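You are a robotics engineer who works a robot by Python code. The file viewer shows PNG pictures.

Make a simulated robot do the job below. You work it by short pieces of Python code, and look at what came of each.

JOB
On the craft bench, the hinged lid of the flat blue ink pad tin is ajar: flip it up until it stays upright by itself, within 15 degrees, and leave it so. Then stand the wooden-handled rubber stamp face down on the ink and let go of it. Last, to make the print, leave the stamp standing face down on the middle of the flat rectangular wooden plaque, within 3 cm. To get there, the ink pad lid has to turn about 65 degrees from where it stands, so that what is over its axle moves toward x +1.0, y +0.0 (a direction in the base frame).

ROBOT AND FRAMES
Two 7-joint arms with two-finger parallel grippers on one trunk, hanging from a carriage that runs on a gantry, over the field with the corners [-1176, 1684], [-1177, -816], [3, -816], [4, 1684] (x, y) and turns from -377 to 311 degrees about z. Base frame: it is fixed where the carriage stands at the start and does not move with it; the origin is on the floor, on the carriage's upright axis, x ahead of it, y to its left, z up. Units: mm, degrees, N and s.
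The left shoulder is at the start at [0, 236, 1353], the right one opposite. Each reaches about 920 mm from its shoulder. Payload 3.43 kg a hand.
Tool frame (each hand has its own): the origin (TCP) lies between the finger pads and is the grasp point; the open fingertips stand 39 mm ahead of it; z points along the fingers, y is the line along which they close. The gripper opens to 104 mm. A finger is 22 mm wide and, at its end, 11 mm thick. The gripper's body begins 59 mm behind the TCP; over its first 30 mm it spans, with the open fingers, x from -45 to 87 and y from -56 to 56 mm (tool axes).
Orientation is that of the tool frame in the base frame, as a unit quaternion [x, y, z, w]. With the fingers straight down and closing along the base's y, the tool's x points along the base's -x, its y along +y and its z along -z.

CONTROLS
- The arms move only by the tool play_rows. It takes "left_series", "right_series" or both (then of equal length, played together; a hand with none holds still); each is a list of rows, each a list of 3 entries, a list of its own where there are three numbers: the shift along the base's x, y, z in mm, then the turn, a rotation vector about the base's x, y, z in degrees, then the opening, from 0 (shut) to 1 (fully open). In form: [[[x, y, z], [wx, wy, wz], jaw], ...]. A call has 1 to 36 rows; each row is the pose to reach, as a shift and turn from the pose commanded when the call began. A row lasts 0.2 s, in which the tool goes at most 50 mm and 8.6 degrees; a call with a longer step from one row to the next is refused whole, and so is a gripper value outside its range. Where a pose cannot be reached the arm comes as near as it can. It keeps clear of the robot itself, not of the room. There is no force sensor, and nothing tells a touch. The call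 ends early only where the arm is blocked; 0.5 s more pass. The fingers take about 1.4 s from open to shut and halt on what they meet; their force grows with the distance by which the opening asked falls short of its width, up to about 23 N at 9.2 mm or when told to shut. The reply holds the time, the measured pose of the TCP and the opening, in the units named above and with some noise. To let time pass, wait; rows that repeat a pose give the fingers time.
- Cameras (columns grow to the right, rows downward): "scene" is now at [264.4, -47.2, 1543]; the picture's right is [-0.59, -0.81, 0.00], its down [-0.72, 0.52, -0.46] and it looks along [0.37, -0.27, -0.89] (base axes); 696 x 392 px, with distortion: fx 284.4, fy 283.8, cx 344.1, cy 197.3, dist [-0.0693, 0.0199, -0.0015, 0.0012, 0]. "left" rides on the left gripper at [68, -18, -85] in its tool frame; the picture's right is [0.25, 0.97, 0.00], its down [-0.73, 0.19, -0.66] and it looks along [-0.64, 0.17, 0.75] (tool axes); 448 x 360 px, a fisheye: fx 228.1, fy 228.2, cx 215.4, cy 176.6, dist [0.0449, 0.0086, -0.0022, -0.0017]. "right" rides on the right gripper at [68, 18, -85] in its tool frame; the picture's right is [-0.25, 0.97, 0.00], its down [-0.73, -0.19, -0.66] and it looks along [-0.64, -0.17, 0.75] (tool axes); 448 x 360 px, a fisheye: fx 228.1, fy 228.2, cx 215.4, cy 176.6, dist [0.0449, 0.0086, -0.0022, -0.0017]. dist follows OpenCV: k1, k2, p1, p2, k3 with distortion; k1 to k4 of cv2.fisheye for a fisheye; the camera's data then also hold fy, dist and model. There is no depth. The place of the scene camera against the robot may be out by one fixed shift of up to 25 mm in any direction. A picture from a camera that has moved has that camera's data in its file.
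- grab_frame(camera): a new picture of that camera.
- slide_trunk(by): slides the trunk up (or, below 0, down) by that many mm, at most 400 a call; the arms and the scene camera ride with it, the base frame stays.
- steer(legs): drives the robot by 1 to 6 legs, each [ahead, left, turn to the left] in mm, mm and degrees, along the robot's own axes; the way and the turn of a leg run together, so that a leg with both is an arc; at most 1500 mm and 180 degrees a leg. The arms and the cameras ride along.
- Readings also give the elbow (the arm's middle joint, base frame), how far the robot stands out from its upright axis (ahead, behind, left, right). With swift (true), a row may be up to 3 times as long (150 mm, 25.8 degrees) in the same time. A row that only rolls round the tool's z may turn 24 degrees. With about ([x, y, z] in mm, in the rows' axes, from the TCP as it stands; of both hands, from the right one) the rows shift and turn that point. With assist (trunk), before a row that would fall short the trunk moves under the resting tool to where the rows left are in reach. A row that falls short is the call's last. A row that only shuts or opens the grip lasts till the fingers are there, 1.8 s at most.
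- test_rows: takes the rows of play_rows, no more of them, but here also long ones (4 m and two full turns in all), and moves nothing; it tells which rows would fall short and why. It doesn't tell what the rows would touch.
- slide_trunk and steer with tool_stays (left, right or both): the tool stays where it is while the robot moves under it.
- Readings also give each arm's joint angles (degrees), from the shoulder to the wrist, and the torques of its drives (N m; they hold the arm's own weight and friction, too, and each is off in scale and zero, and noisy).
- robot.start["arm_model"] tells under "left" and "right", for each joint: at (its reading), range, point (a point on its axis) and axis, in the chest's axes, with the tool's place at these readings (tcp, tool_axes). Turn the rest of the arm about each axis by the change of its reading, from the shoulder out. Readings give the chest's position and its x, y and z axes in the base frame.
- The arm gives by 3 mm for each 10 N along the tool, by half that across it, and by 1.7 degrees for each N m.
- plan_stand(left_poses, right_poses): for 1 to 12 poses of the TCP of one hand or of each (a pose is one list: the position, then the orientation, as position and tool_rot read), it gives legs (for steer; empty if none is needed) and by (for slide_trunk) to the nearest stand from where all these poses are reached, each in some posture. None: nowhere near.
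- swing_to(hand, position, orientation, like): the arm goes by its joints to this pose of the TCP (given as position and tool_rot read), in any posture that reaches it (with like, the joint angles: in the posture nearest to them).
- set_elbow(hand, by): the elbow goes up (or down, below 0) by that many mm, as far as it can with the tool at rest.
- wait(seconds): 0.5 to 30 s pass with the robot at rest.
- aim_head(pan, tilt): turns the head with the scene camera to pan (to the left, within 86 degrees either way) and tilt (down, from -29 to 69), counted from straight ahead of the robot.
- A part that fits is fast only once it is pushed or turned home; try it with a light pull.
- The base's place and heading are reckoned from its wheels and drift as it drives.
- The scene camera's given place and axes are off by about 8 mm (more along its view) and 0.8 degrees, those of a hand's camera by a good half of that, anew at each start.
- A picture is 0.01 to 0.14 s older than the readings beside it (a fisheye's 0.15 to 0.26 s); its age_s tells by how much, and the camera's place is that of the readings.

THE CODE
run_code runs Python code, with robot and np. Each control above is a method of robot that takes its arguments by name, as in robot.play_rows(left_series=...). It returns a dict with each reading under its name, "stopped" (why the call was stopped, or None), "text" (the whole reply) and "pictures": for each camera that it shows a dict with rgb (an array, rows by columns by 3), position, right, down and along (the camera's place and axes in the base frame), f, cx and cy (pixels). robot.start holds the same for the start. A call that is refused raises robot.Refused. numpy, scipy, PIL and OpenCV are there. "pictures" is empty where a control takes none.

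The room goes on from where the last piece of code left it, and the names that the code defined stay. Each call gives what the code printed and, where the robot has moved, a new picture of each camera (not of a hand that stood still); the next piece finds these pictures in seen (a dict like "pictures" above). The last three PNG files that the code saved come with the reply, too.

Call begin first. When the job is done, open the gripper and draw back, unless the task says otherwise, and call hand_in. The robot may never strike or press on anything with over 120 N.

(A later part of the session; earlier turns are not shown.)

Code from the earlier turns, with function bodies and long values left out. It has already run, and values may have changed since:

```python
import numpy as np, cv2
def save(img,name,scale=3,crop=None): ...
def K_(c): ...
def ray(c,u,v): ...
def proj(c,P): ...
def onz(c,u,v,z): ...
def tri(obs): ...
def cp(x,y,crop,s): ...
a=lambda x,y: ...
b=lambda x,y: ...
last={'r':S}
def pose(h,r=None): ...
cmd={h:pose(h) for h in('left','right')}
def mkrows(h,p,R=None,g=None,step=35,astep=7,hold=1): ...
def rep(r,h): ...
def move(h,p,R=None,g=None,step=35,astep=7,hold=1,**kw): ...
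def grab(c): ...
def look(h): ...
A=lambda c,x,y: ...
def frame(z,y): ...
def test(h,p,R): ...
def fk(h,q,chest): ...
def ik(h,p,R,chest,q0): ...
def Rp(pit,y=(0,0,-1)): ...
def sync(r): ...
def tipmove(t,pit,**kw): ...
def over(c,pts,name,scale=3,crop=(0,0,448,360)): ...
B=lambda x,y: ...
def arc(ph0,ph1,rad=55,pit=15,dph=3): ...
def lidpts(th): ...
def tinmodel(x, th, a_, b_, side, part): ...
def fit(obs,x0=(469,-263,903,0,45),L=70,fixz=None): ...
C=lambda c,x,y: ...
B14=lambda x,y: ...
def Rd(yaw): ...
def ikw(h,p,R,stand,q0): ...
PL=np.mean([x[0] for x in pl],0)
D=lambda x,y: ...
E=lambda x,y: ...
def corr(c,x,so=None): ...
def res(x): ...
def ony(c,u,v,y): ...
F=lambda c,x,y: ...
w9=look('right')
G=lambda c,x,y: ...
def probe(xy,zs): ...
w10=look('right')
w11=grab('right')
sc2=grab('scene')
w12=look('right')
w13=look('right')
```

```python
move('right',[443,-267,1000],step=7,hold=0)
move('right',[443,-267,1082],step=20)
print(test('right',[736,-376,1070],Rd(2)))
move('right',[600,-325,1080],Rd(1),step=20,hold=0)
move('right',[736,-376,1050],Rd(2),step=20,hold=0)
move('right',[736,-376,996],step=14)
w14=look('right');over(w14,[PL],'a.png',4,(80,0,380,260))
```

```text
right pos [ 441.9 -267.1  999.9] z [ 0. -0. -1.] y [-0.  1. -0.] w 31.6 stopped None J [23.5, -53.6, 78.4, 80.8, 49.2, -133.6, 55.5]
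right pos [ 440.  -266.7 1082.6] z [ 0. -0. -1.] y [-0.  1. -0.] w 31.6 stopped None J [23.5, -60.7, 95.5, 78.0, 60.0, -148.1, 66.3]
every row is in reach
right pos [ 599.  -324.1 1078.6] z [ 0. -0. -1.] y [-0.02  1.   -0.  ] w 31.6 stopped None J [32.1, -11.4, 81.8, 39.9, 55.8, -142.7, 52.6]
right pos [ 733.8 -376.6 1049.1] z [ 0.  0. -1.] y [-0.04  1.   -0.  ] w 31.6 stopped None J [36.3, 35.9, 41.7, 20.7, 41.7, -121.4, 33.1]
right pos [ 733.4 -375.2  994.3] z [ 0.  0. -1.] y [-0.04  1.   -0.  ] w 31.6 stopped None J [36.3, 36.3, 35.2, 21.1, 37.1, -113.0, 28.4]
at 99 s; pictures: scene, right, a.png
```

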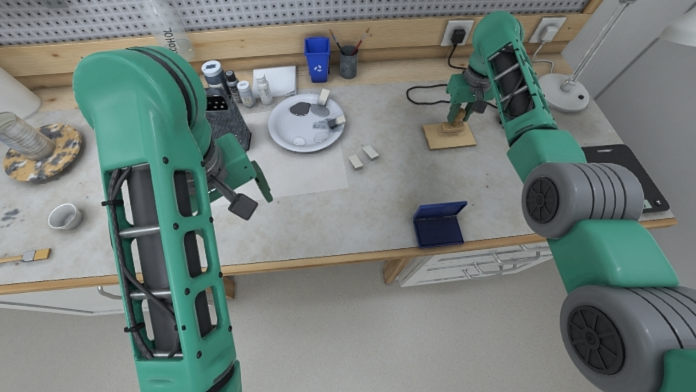

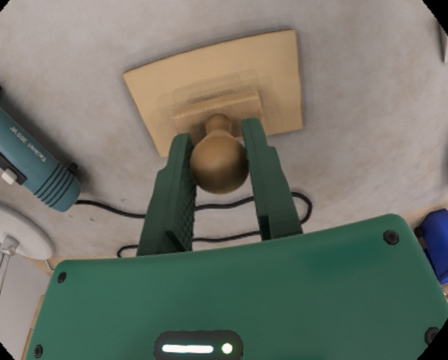

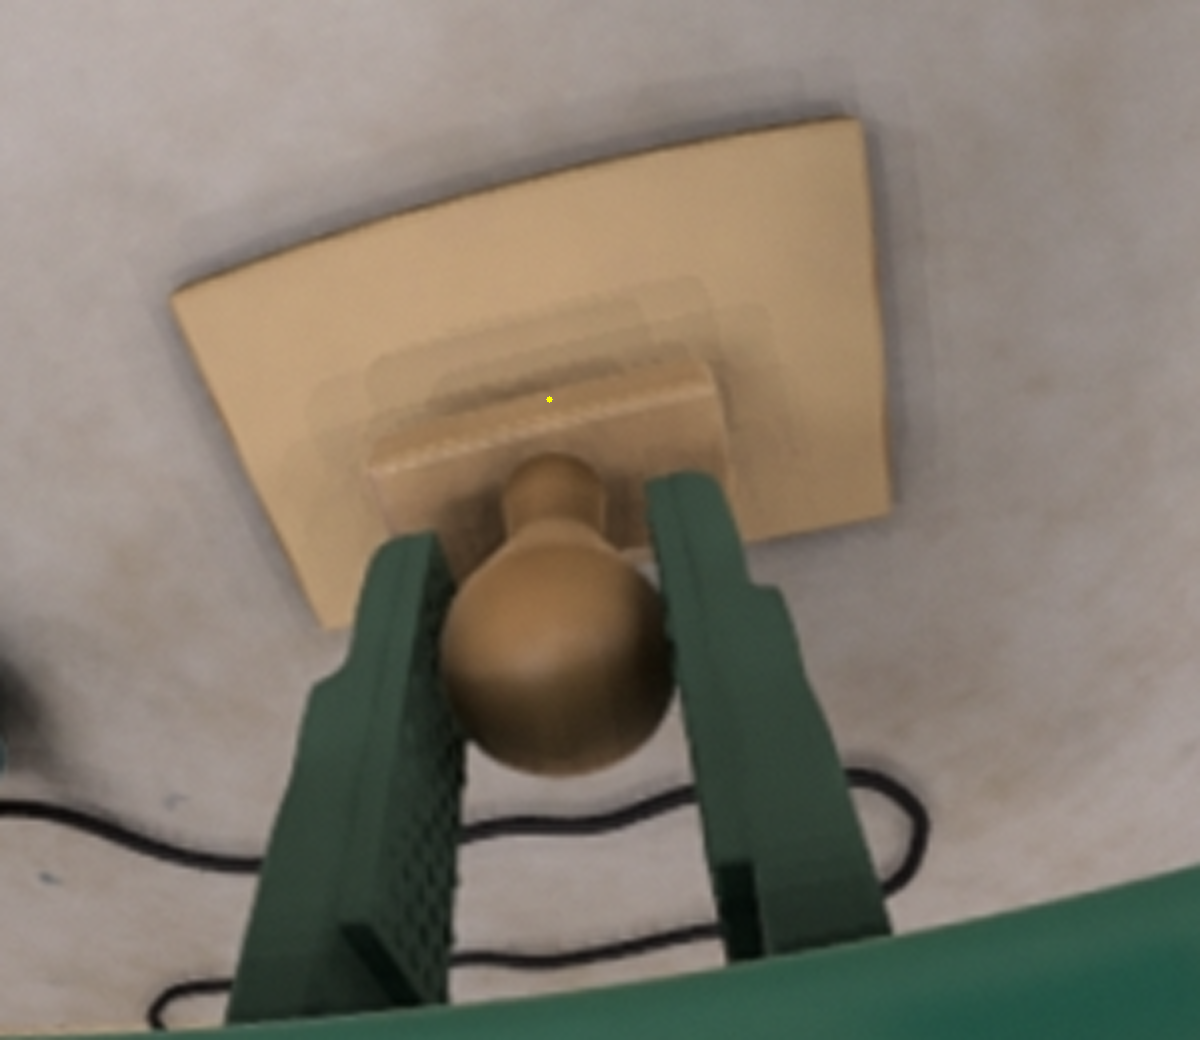

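```python
J=lambda c,x,y:(c,*cp(x,y,(80,0),4))
pc=np.array([onz(*J(w14,x,y),895) for x,y in((860,119),(890,512),(322,630),(171,299))]);print(pc,pc.mean(0))
probe([737,-376],[984,979,976,974,972,970.5])
```

```text
[[ 691.45 -302.47  895.  ]
 [ 781.73 -300.09  895.  ]
 [ 786.21 -443.21  895.  ]
 [ 696.33 -445.25  895.  ]] [ 738.93 -372.76  895.  ]
984 [734.8, -376.5, 983.6] [0.19, 25.48, 18.21, 10.38, -0.13, 0.1, -0.08] 31.6 None
979 [735.8, -374.9, 978.8] [0.38, 25.67, 18.12, 10.21, -0.01, -0.02, -0.04] 31.6 None
976 [736.0, -375.0, 975.2] [0.03, 25.41, 18.27, 10.32, -0.12, 0.07, -0.05] 31.6 None
974 [736.0, -375.3, 972.9] [0.12, 25.41, 18.22, 10.15, -0.07, 0.03, -0.04] 31.6 None
972 [736.3, -375.4, 972.7] [0.31, 24.76, 16.4, 8.89, -0.03, 0.24, -0.05] 31.6 None
970.5 [736.7, -375.7, 972.4] [0.2, 22.07, 15.38, 8.07, -0.23, 0.28, -0.04] 31.6 None
at 103 s; pictures: scene, right
```

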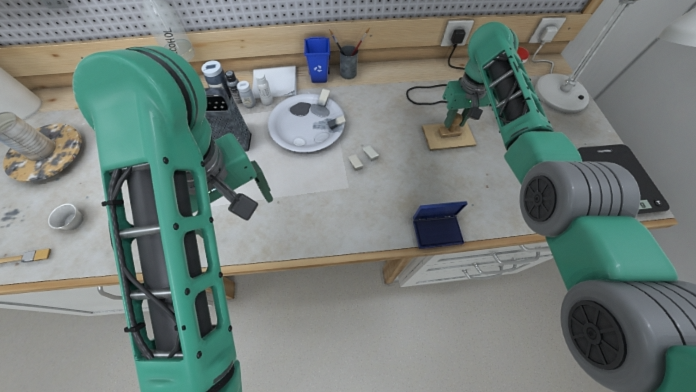

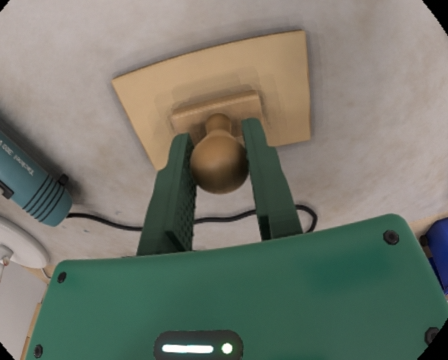

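```python
move('right',[737,-376,972],hold=1)
move('right',[737,-376,972],g=1.0,hold=2)
move('right',[737,-376,1060],step=15);w15=look('right')
move('right',[660,-376,1075],step=25);w16=look('right')
move('right',[480,-275,1085],Rd(0),step=30);w17=look('right')
save(w15['rgb'],'a.png',4,(80,0,380,260));save(w16['rgb'],'b.png',4,(80,0,380,260));save(w17['rgb'],'c.png',4,(80,0,380,260))
```

```text
right pos [ 736.6 -375.7  972.4] z [ 0.01  0.   -1.  ] y [-0.04  1.    0.  ] w 31.6 stopped None J [36.3, 38.1, 31.2, 20.5, 35.0, -108.8, 26.3]
right pos [ 736.7 -375.7  970.9] z [-0.  0. -1.] y [-0.04  1.    0.  ] w 104.1 stopped None J [36.4, 38.5, 30.8, 20.2, 35.0, -108.7, 26.2]
right pos [ 734.8 -375.7 1059.1] z [-0.  0. -1.] y [-0.04  1.    0.  ] w 104.1 stopped None J [36.4, 36.7, 43.2, 18.5, 42.3, -122.0, 33.4]
right pos [ 659.  -376.9 1076. ] z [-0.  0. -1.] y [-0.04  1.    0.  ] w 104.1 stopped None J [37.3, 9.2, 69.7, 27.1, 50.2, -134.5, 40.5]
right pos [ 479.2 -275.6 1085.1] z [ 0.  0. -1.] y [-0.  1. -0.] w 104.1 stopped None J [25.6, -49.8, 96.1, 66.7, 60.5, -148.5, 64.7]
at 112 s; pictures: scene, right, a.png, b.png, c.png
```

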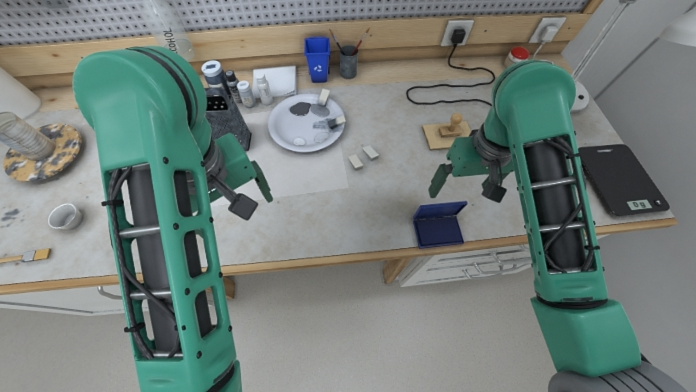

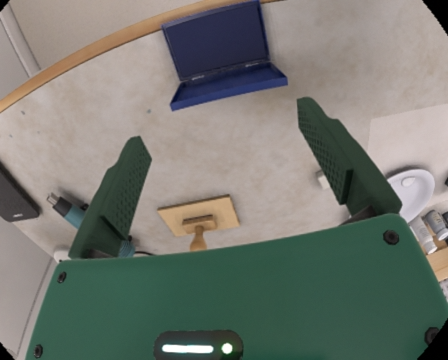

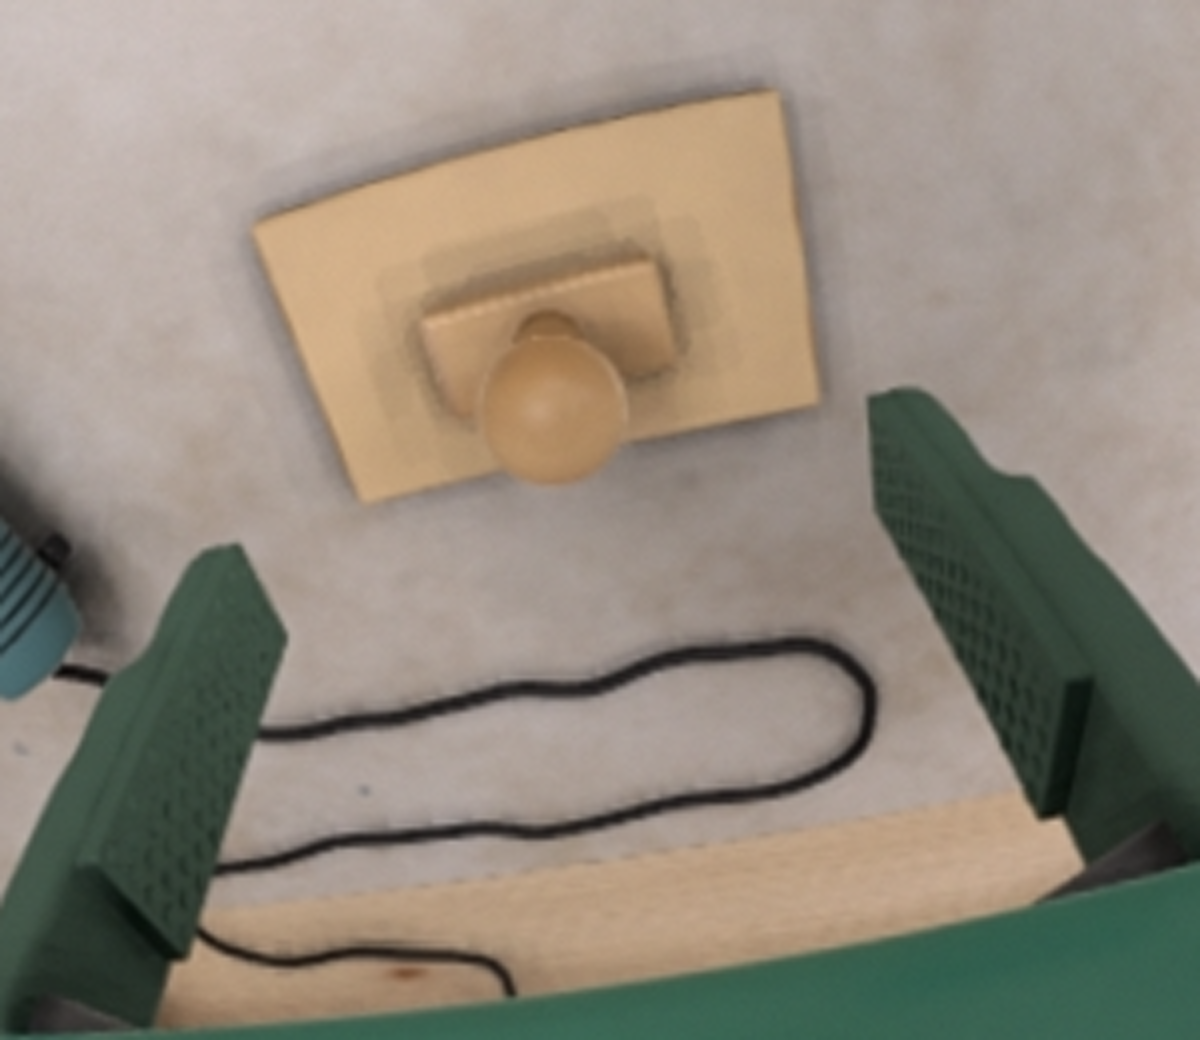

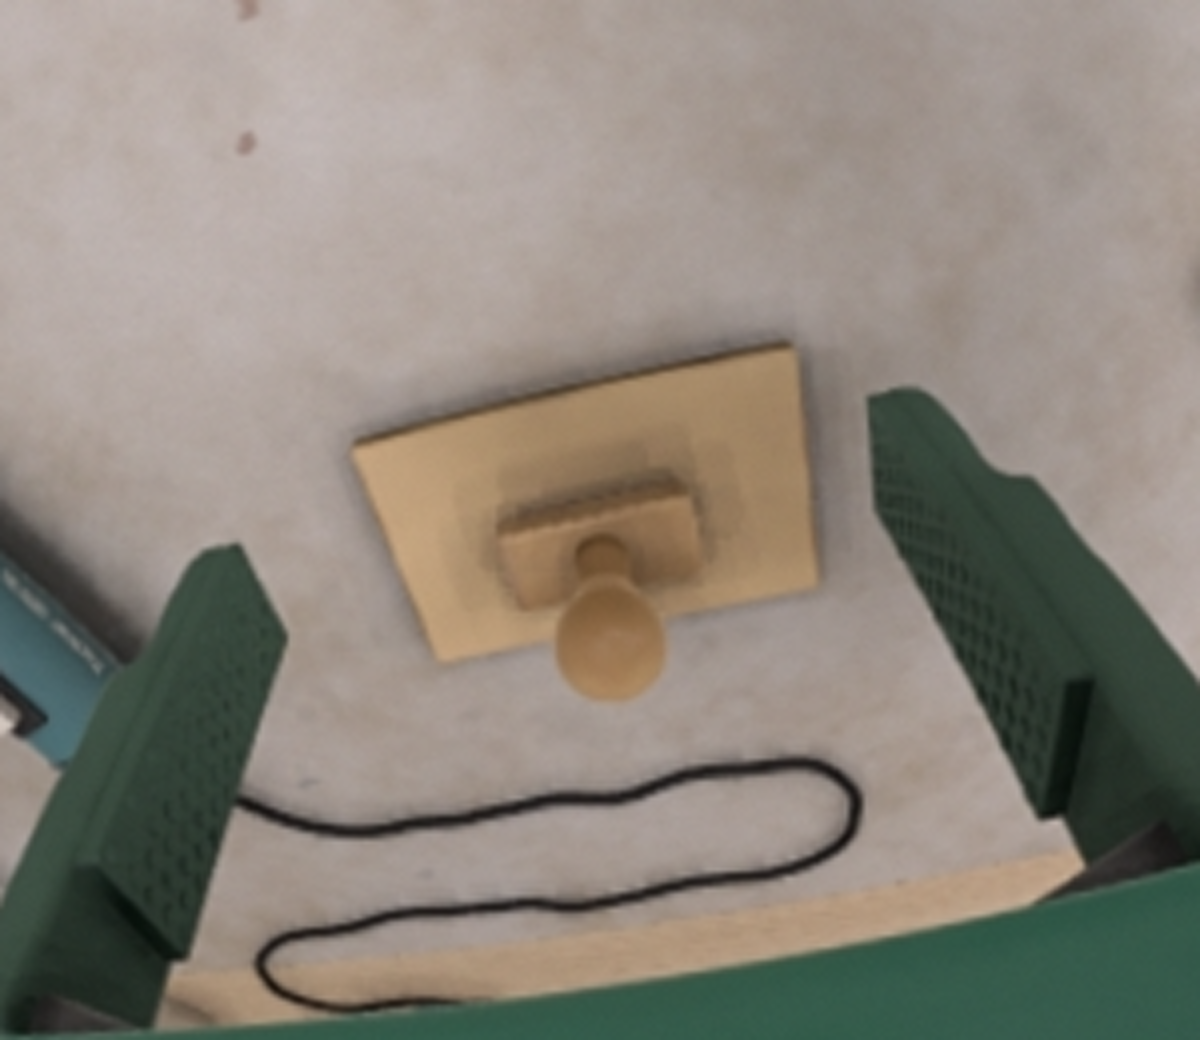

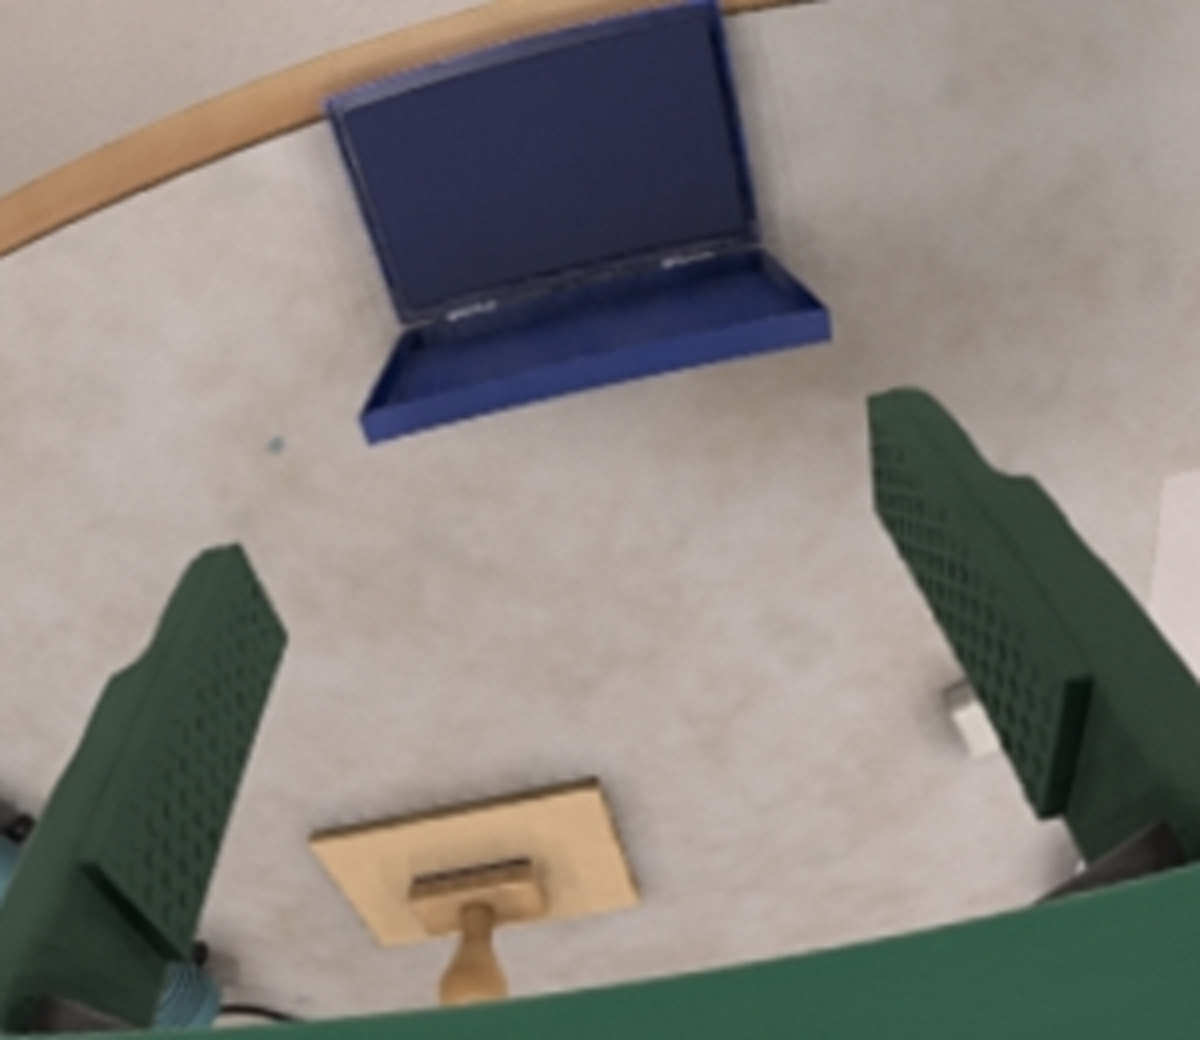

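```python
k=tri([J(w15,555,412),J(w16,610,643)]);print('knob',k)
pc=np.array([tri([J(w15,*a_),J(w16,*b_)])[0] for a_,b_ in(((779,91),(795,347)),((820,402),(818,585)),((364,503),(441,663)),((253,230),(353,450)))]);print('plaque centre',pc.mean(0),'offset',k[0][:2]-pc.mean(0)[:2])
print('tin',fit([(J(w17,360,416),(70,0,-1,'lid')),(J(w17,369,446),(70,7.5,-1,'lid')),(J(w17,829,308),(70,0,1,'lid')),(J(w17,832,339),(70,7.5,1,'lid')),(J(w17,324,101),(70,0,-1,'b')),(J(w17,402,327),(0,0,-1,'b')),(J(w17,761,244),(0,0,1,'b'))],x0=(484,-261,905,0,90)))
print(test('right',[470,-130,1130],Rd(15)))
move('right',[470,-130,1130],Rd(15),step=25)
robot.wait(seconds=3)
sc3=grab('scene');save(sc3['rgb'],'a.png',5,(370,90,570,270))
```

```text
knob (array([ 747.3, -375.3,  950.5]), [0.0, 0.0])
plaque centre [ 740.77 -373.8   888.33] offset [ 6.52 -1.5 ]
tin (array([ 480.73, -264.29,  900.4 ,   -0.13,   89.61]), np.float64(0.6560867029875794))
right hand would fall short: row 1 (row 1: joint 3, 6 at its end (1 is at the shoulder); short by 20.0 mm and 2.0 degrees; the last pose is in reach with the trunk moved by 50.0 mm; with assist the robot looks for a place from which the rows are in reach)
!! time_s: 113.6
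left_position: [435.6, 145.1, 1159.9]
left_tool_rot: [-0.257, 0.966, 0.0, 0.001]
left_gripper_width: 104.0
left_joint angles: [-25.9, 20.0, 59.5, 38.4, 106.3, 163.4, 132.2]
left_joint torques: [-0.85, 20.2, 22.65, 7.84, 0.04, 0.08, -0.02]
left_elbow: [85.3, 123.3, 1232.5]
right_position: [470.7, -150.2, 1123.3]
right_tool_rot: [-0.112, 0.994, 0.001, 0.003]
right_gripper_width: 104.1
right_joint angles: [7.4, -40.3, 96.2, 62.2, 72.8, -162.4, 82.4]
right_joint torques: [-0.21, 10.67, 16.4, 8.9, -0.16, 0.1, -0.02]
right_elbow: [145.3, -283.4, 1192.4]
right hand out of reach, approached as far as the arm can: row 7 (row 7: joint 3, 6 at its end (1 is at the shoulder); short by 22.0 mm and 2.0 degrees)
right joints allow a turn about the tool's z of: [90.0, -250.0]
trunk travel left (down, up): [-549.0, 91.0]
robot x, y, heading: [-18.4, -98.8, 29.9]
stands out: [577.0, 183.0, 331.0, 354.0]
chest position: [-18.1, -98.4, 1376.6]
chest axes: [[0.8676, 0.4972, 0.0], [-0.4972, 0.8676, 0.0], [0.0, 0.0, 1.0]]
head pan, tilt: [-36.2, 62.6]
right pos [ 470.7 -150.2 1123.3] z [ 0.01  0.   -1.  ] y [-0.22  0.97  0.  ] w 104.1 stopped None J [7.4, -40.3, 96.2, 62.2, 72.8, -162.4, 82.4]
at 117 s; pictures: scene, right, a.png
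```

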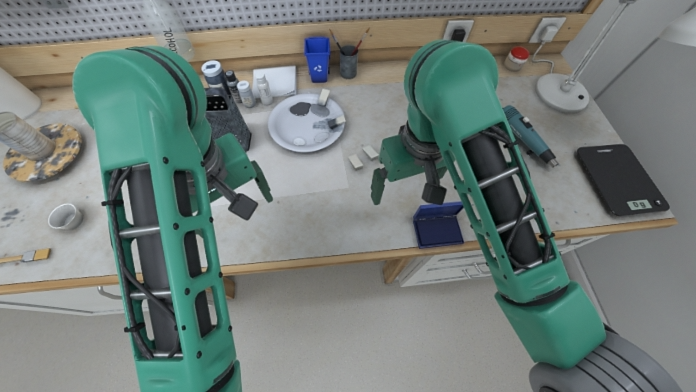

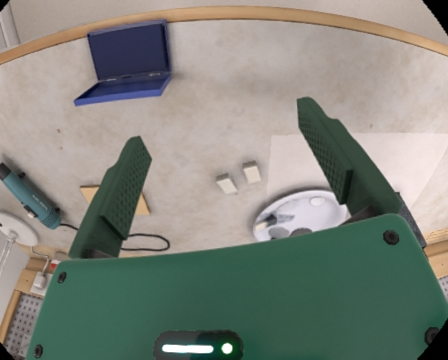

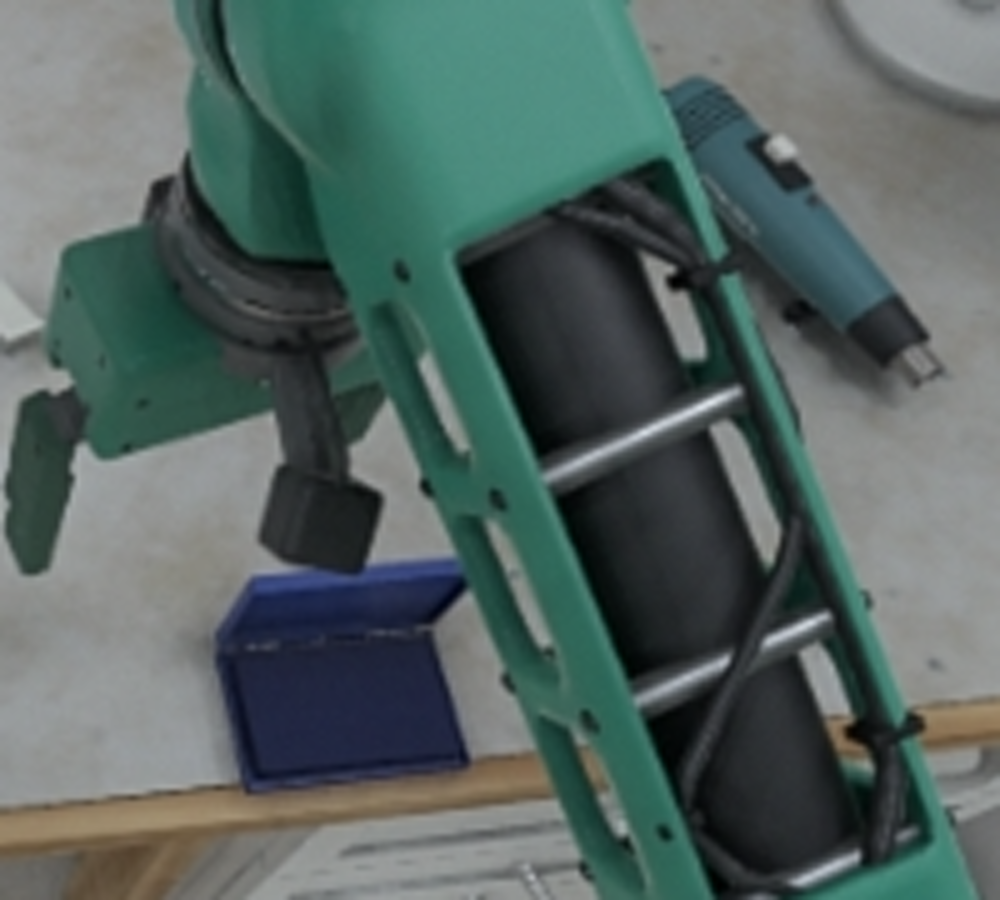

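```python
move('right',[480,-300,1100],Rd(5),step=25)
r=robot.steer(legs=[[-130,75,0]]);sync(r);rep(r,'right')
robot.wait(seconds=1)
sc3=grab('scene');save(sc3['rgb'],'a.png',5,(360,60,560,240))
```

```text
right pos [ 479.6 -299.  1096.7] z [ 0.  0. -1.] y [-0.09  1.    0.  ] w 104.1 stopped None J [29.2, -44.3, 89.7, 71.9, 70.6, -159.8, 66.0]
right pos [ 331.5 -297.8 1096.3] z [ 0.  0. -1.] y [-0.09  1.   -0.  ] w 104.1 stopped None J [29.1, -44.3, 89.6, 71.9, 70.5, -159.8, 66.1]
at 121 s; pictures: scene, right, left, a.png
```

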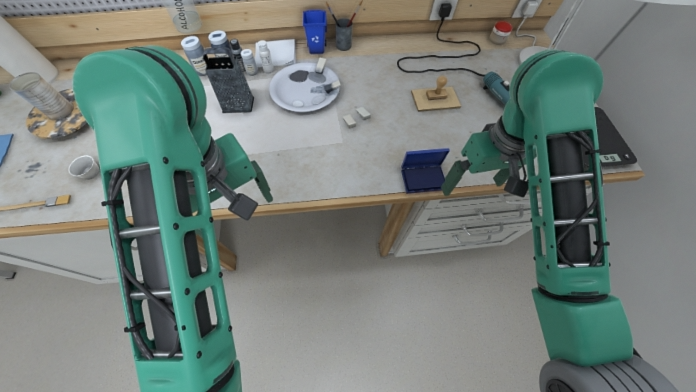

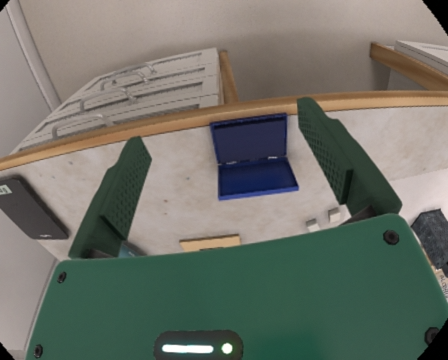

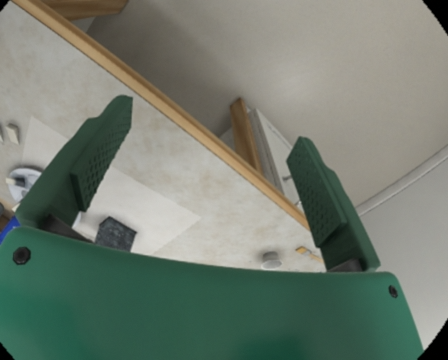

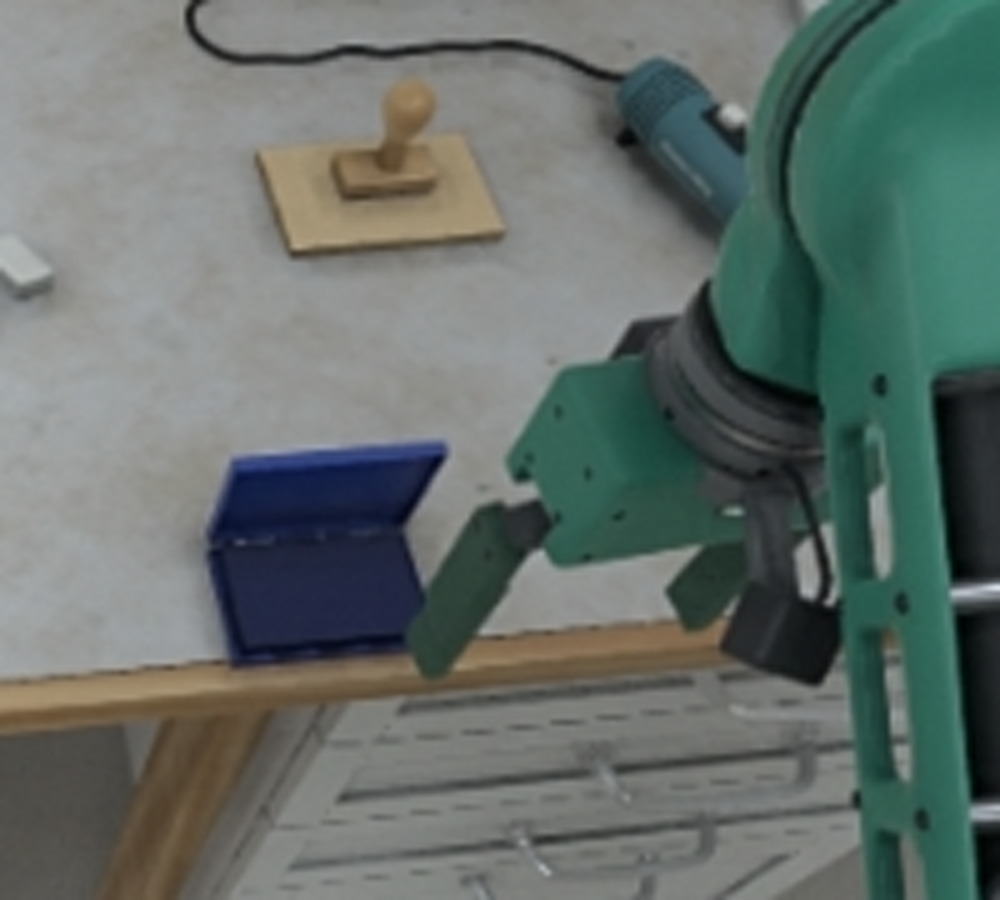

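Request:
hand_in()

```text
Handed in.
```

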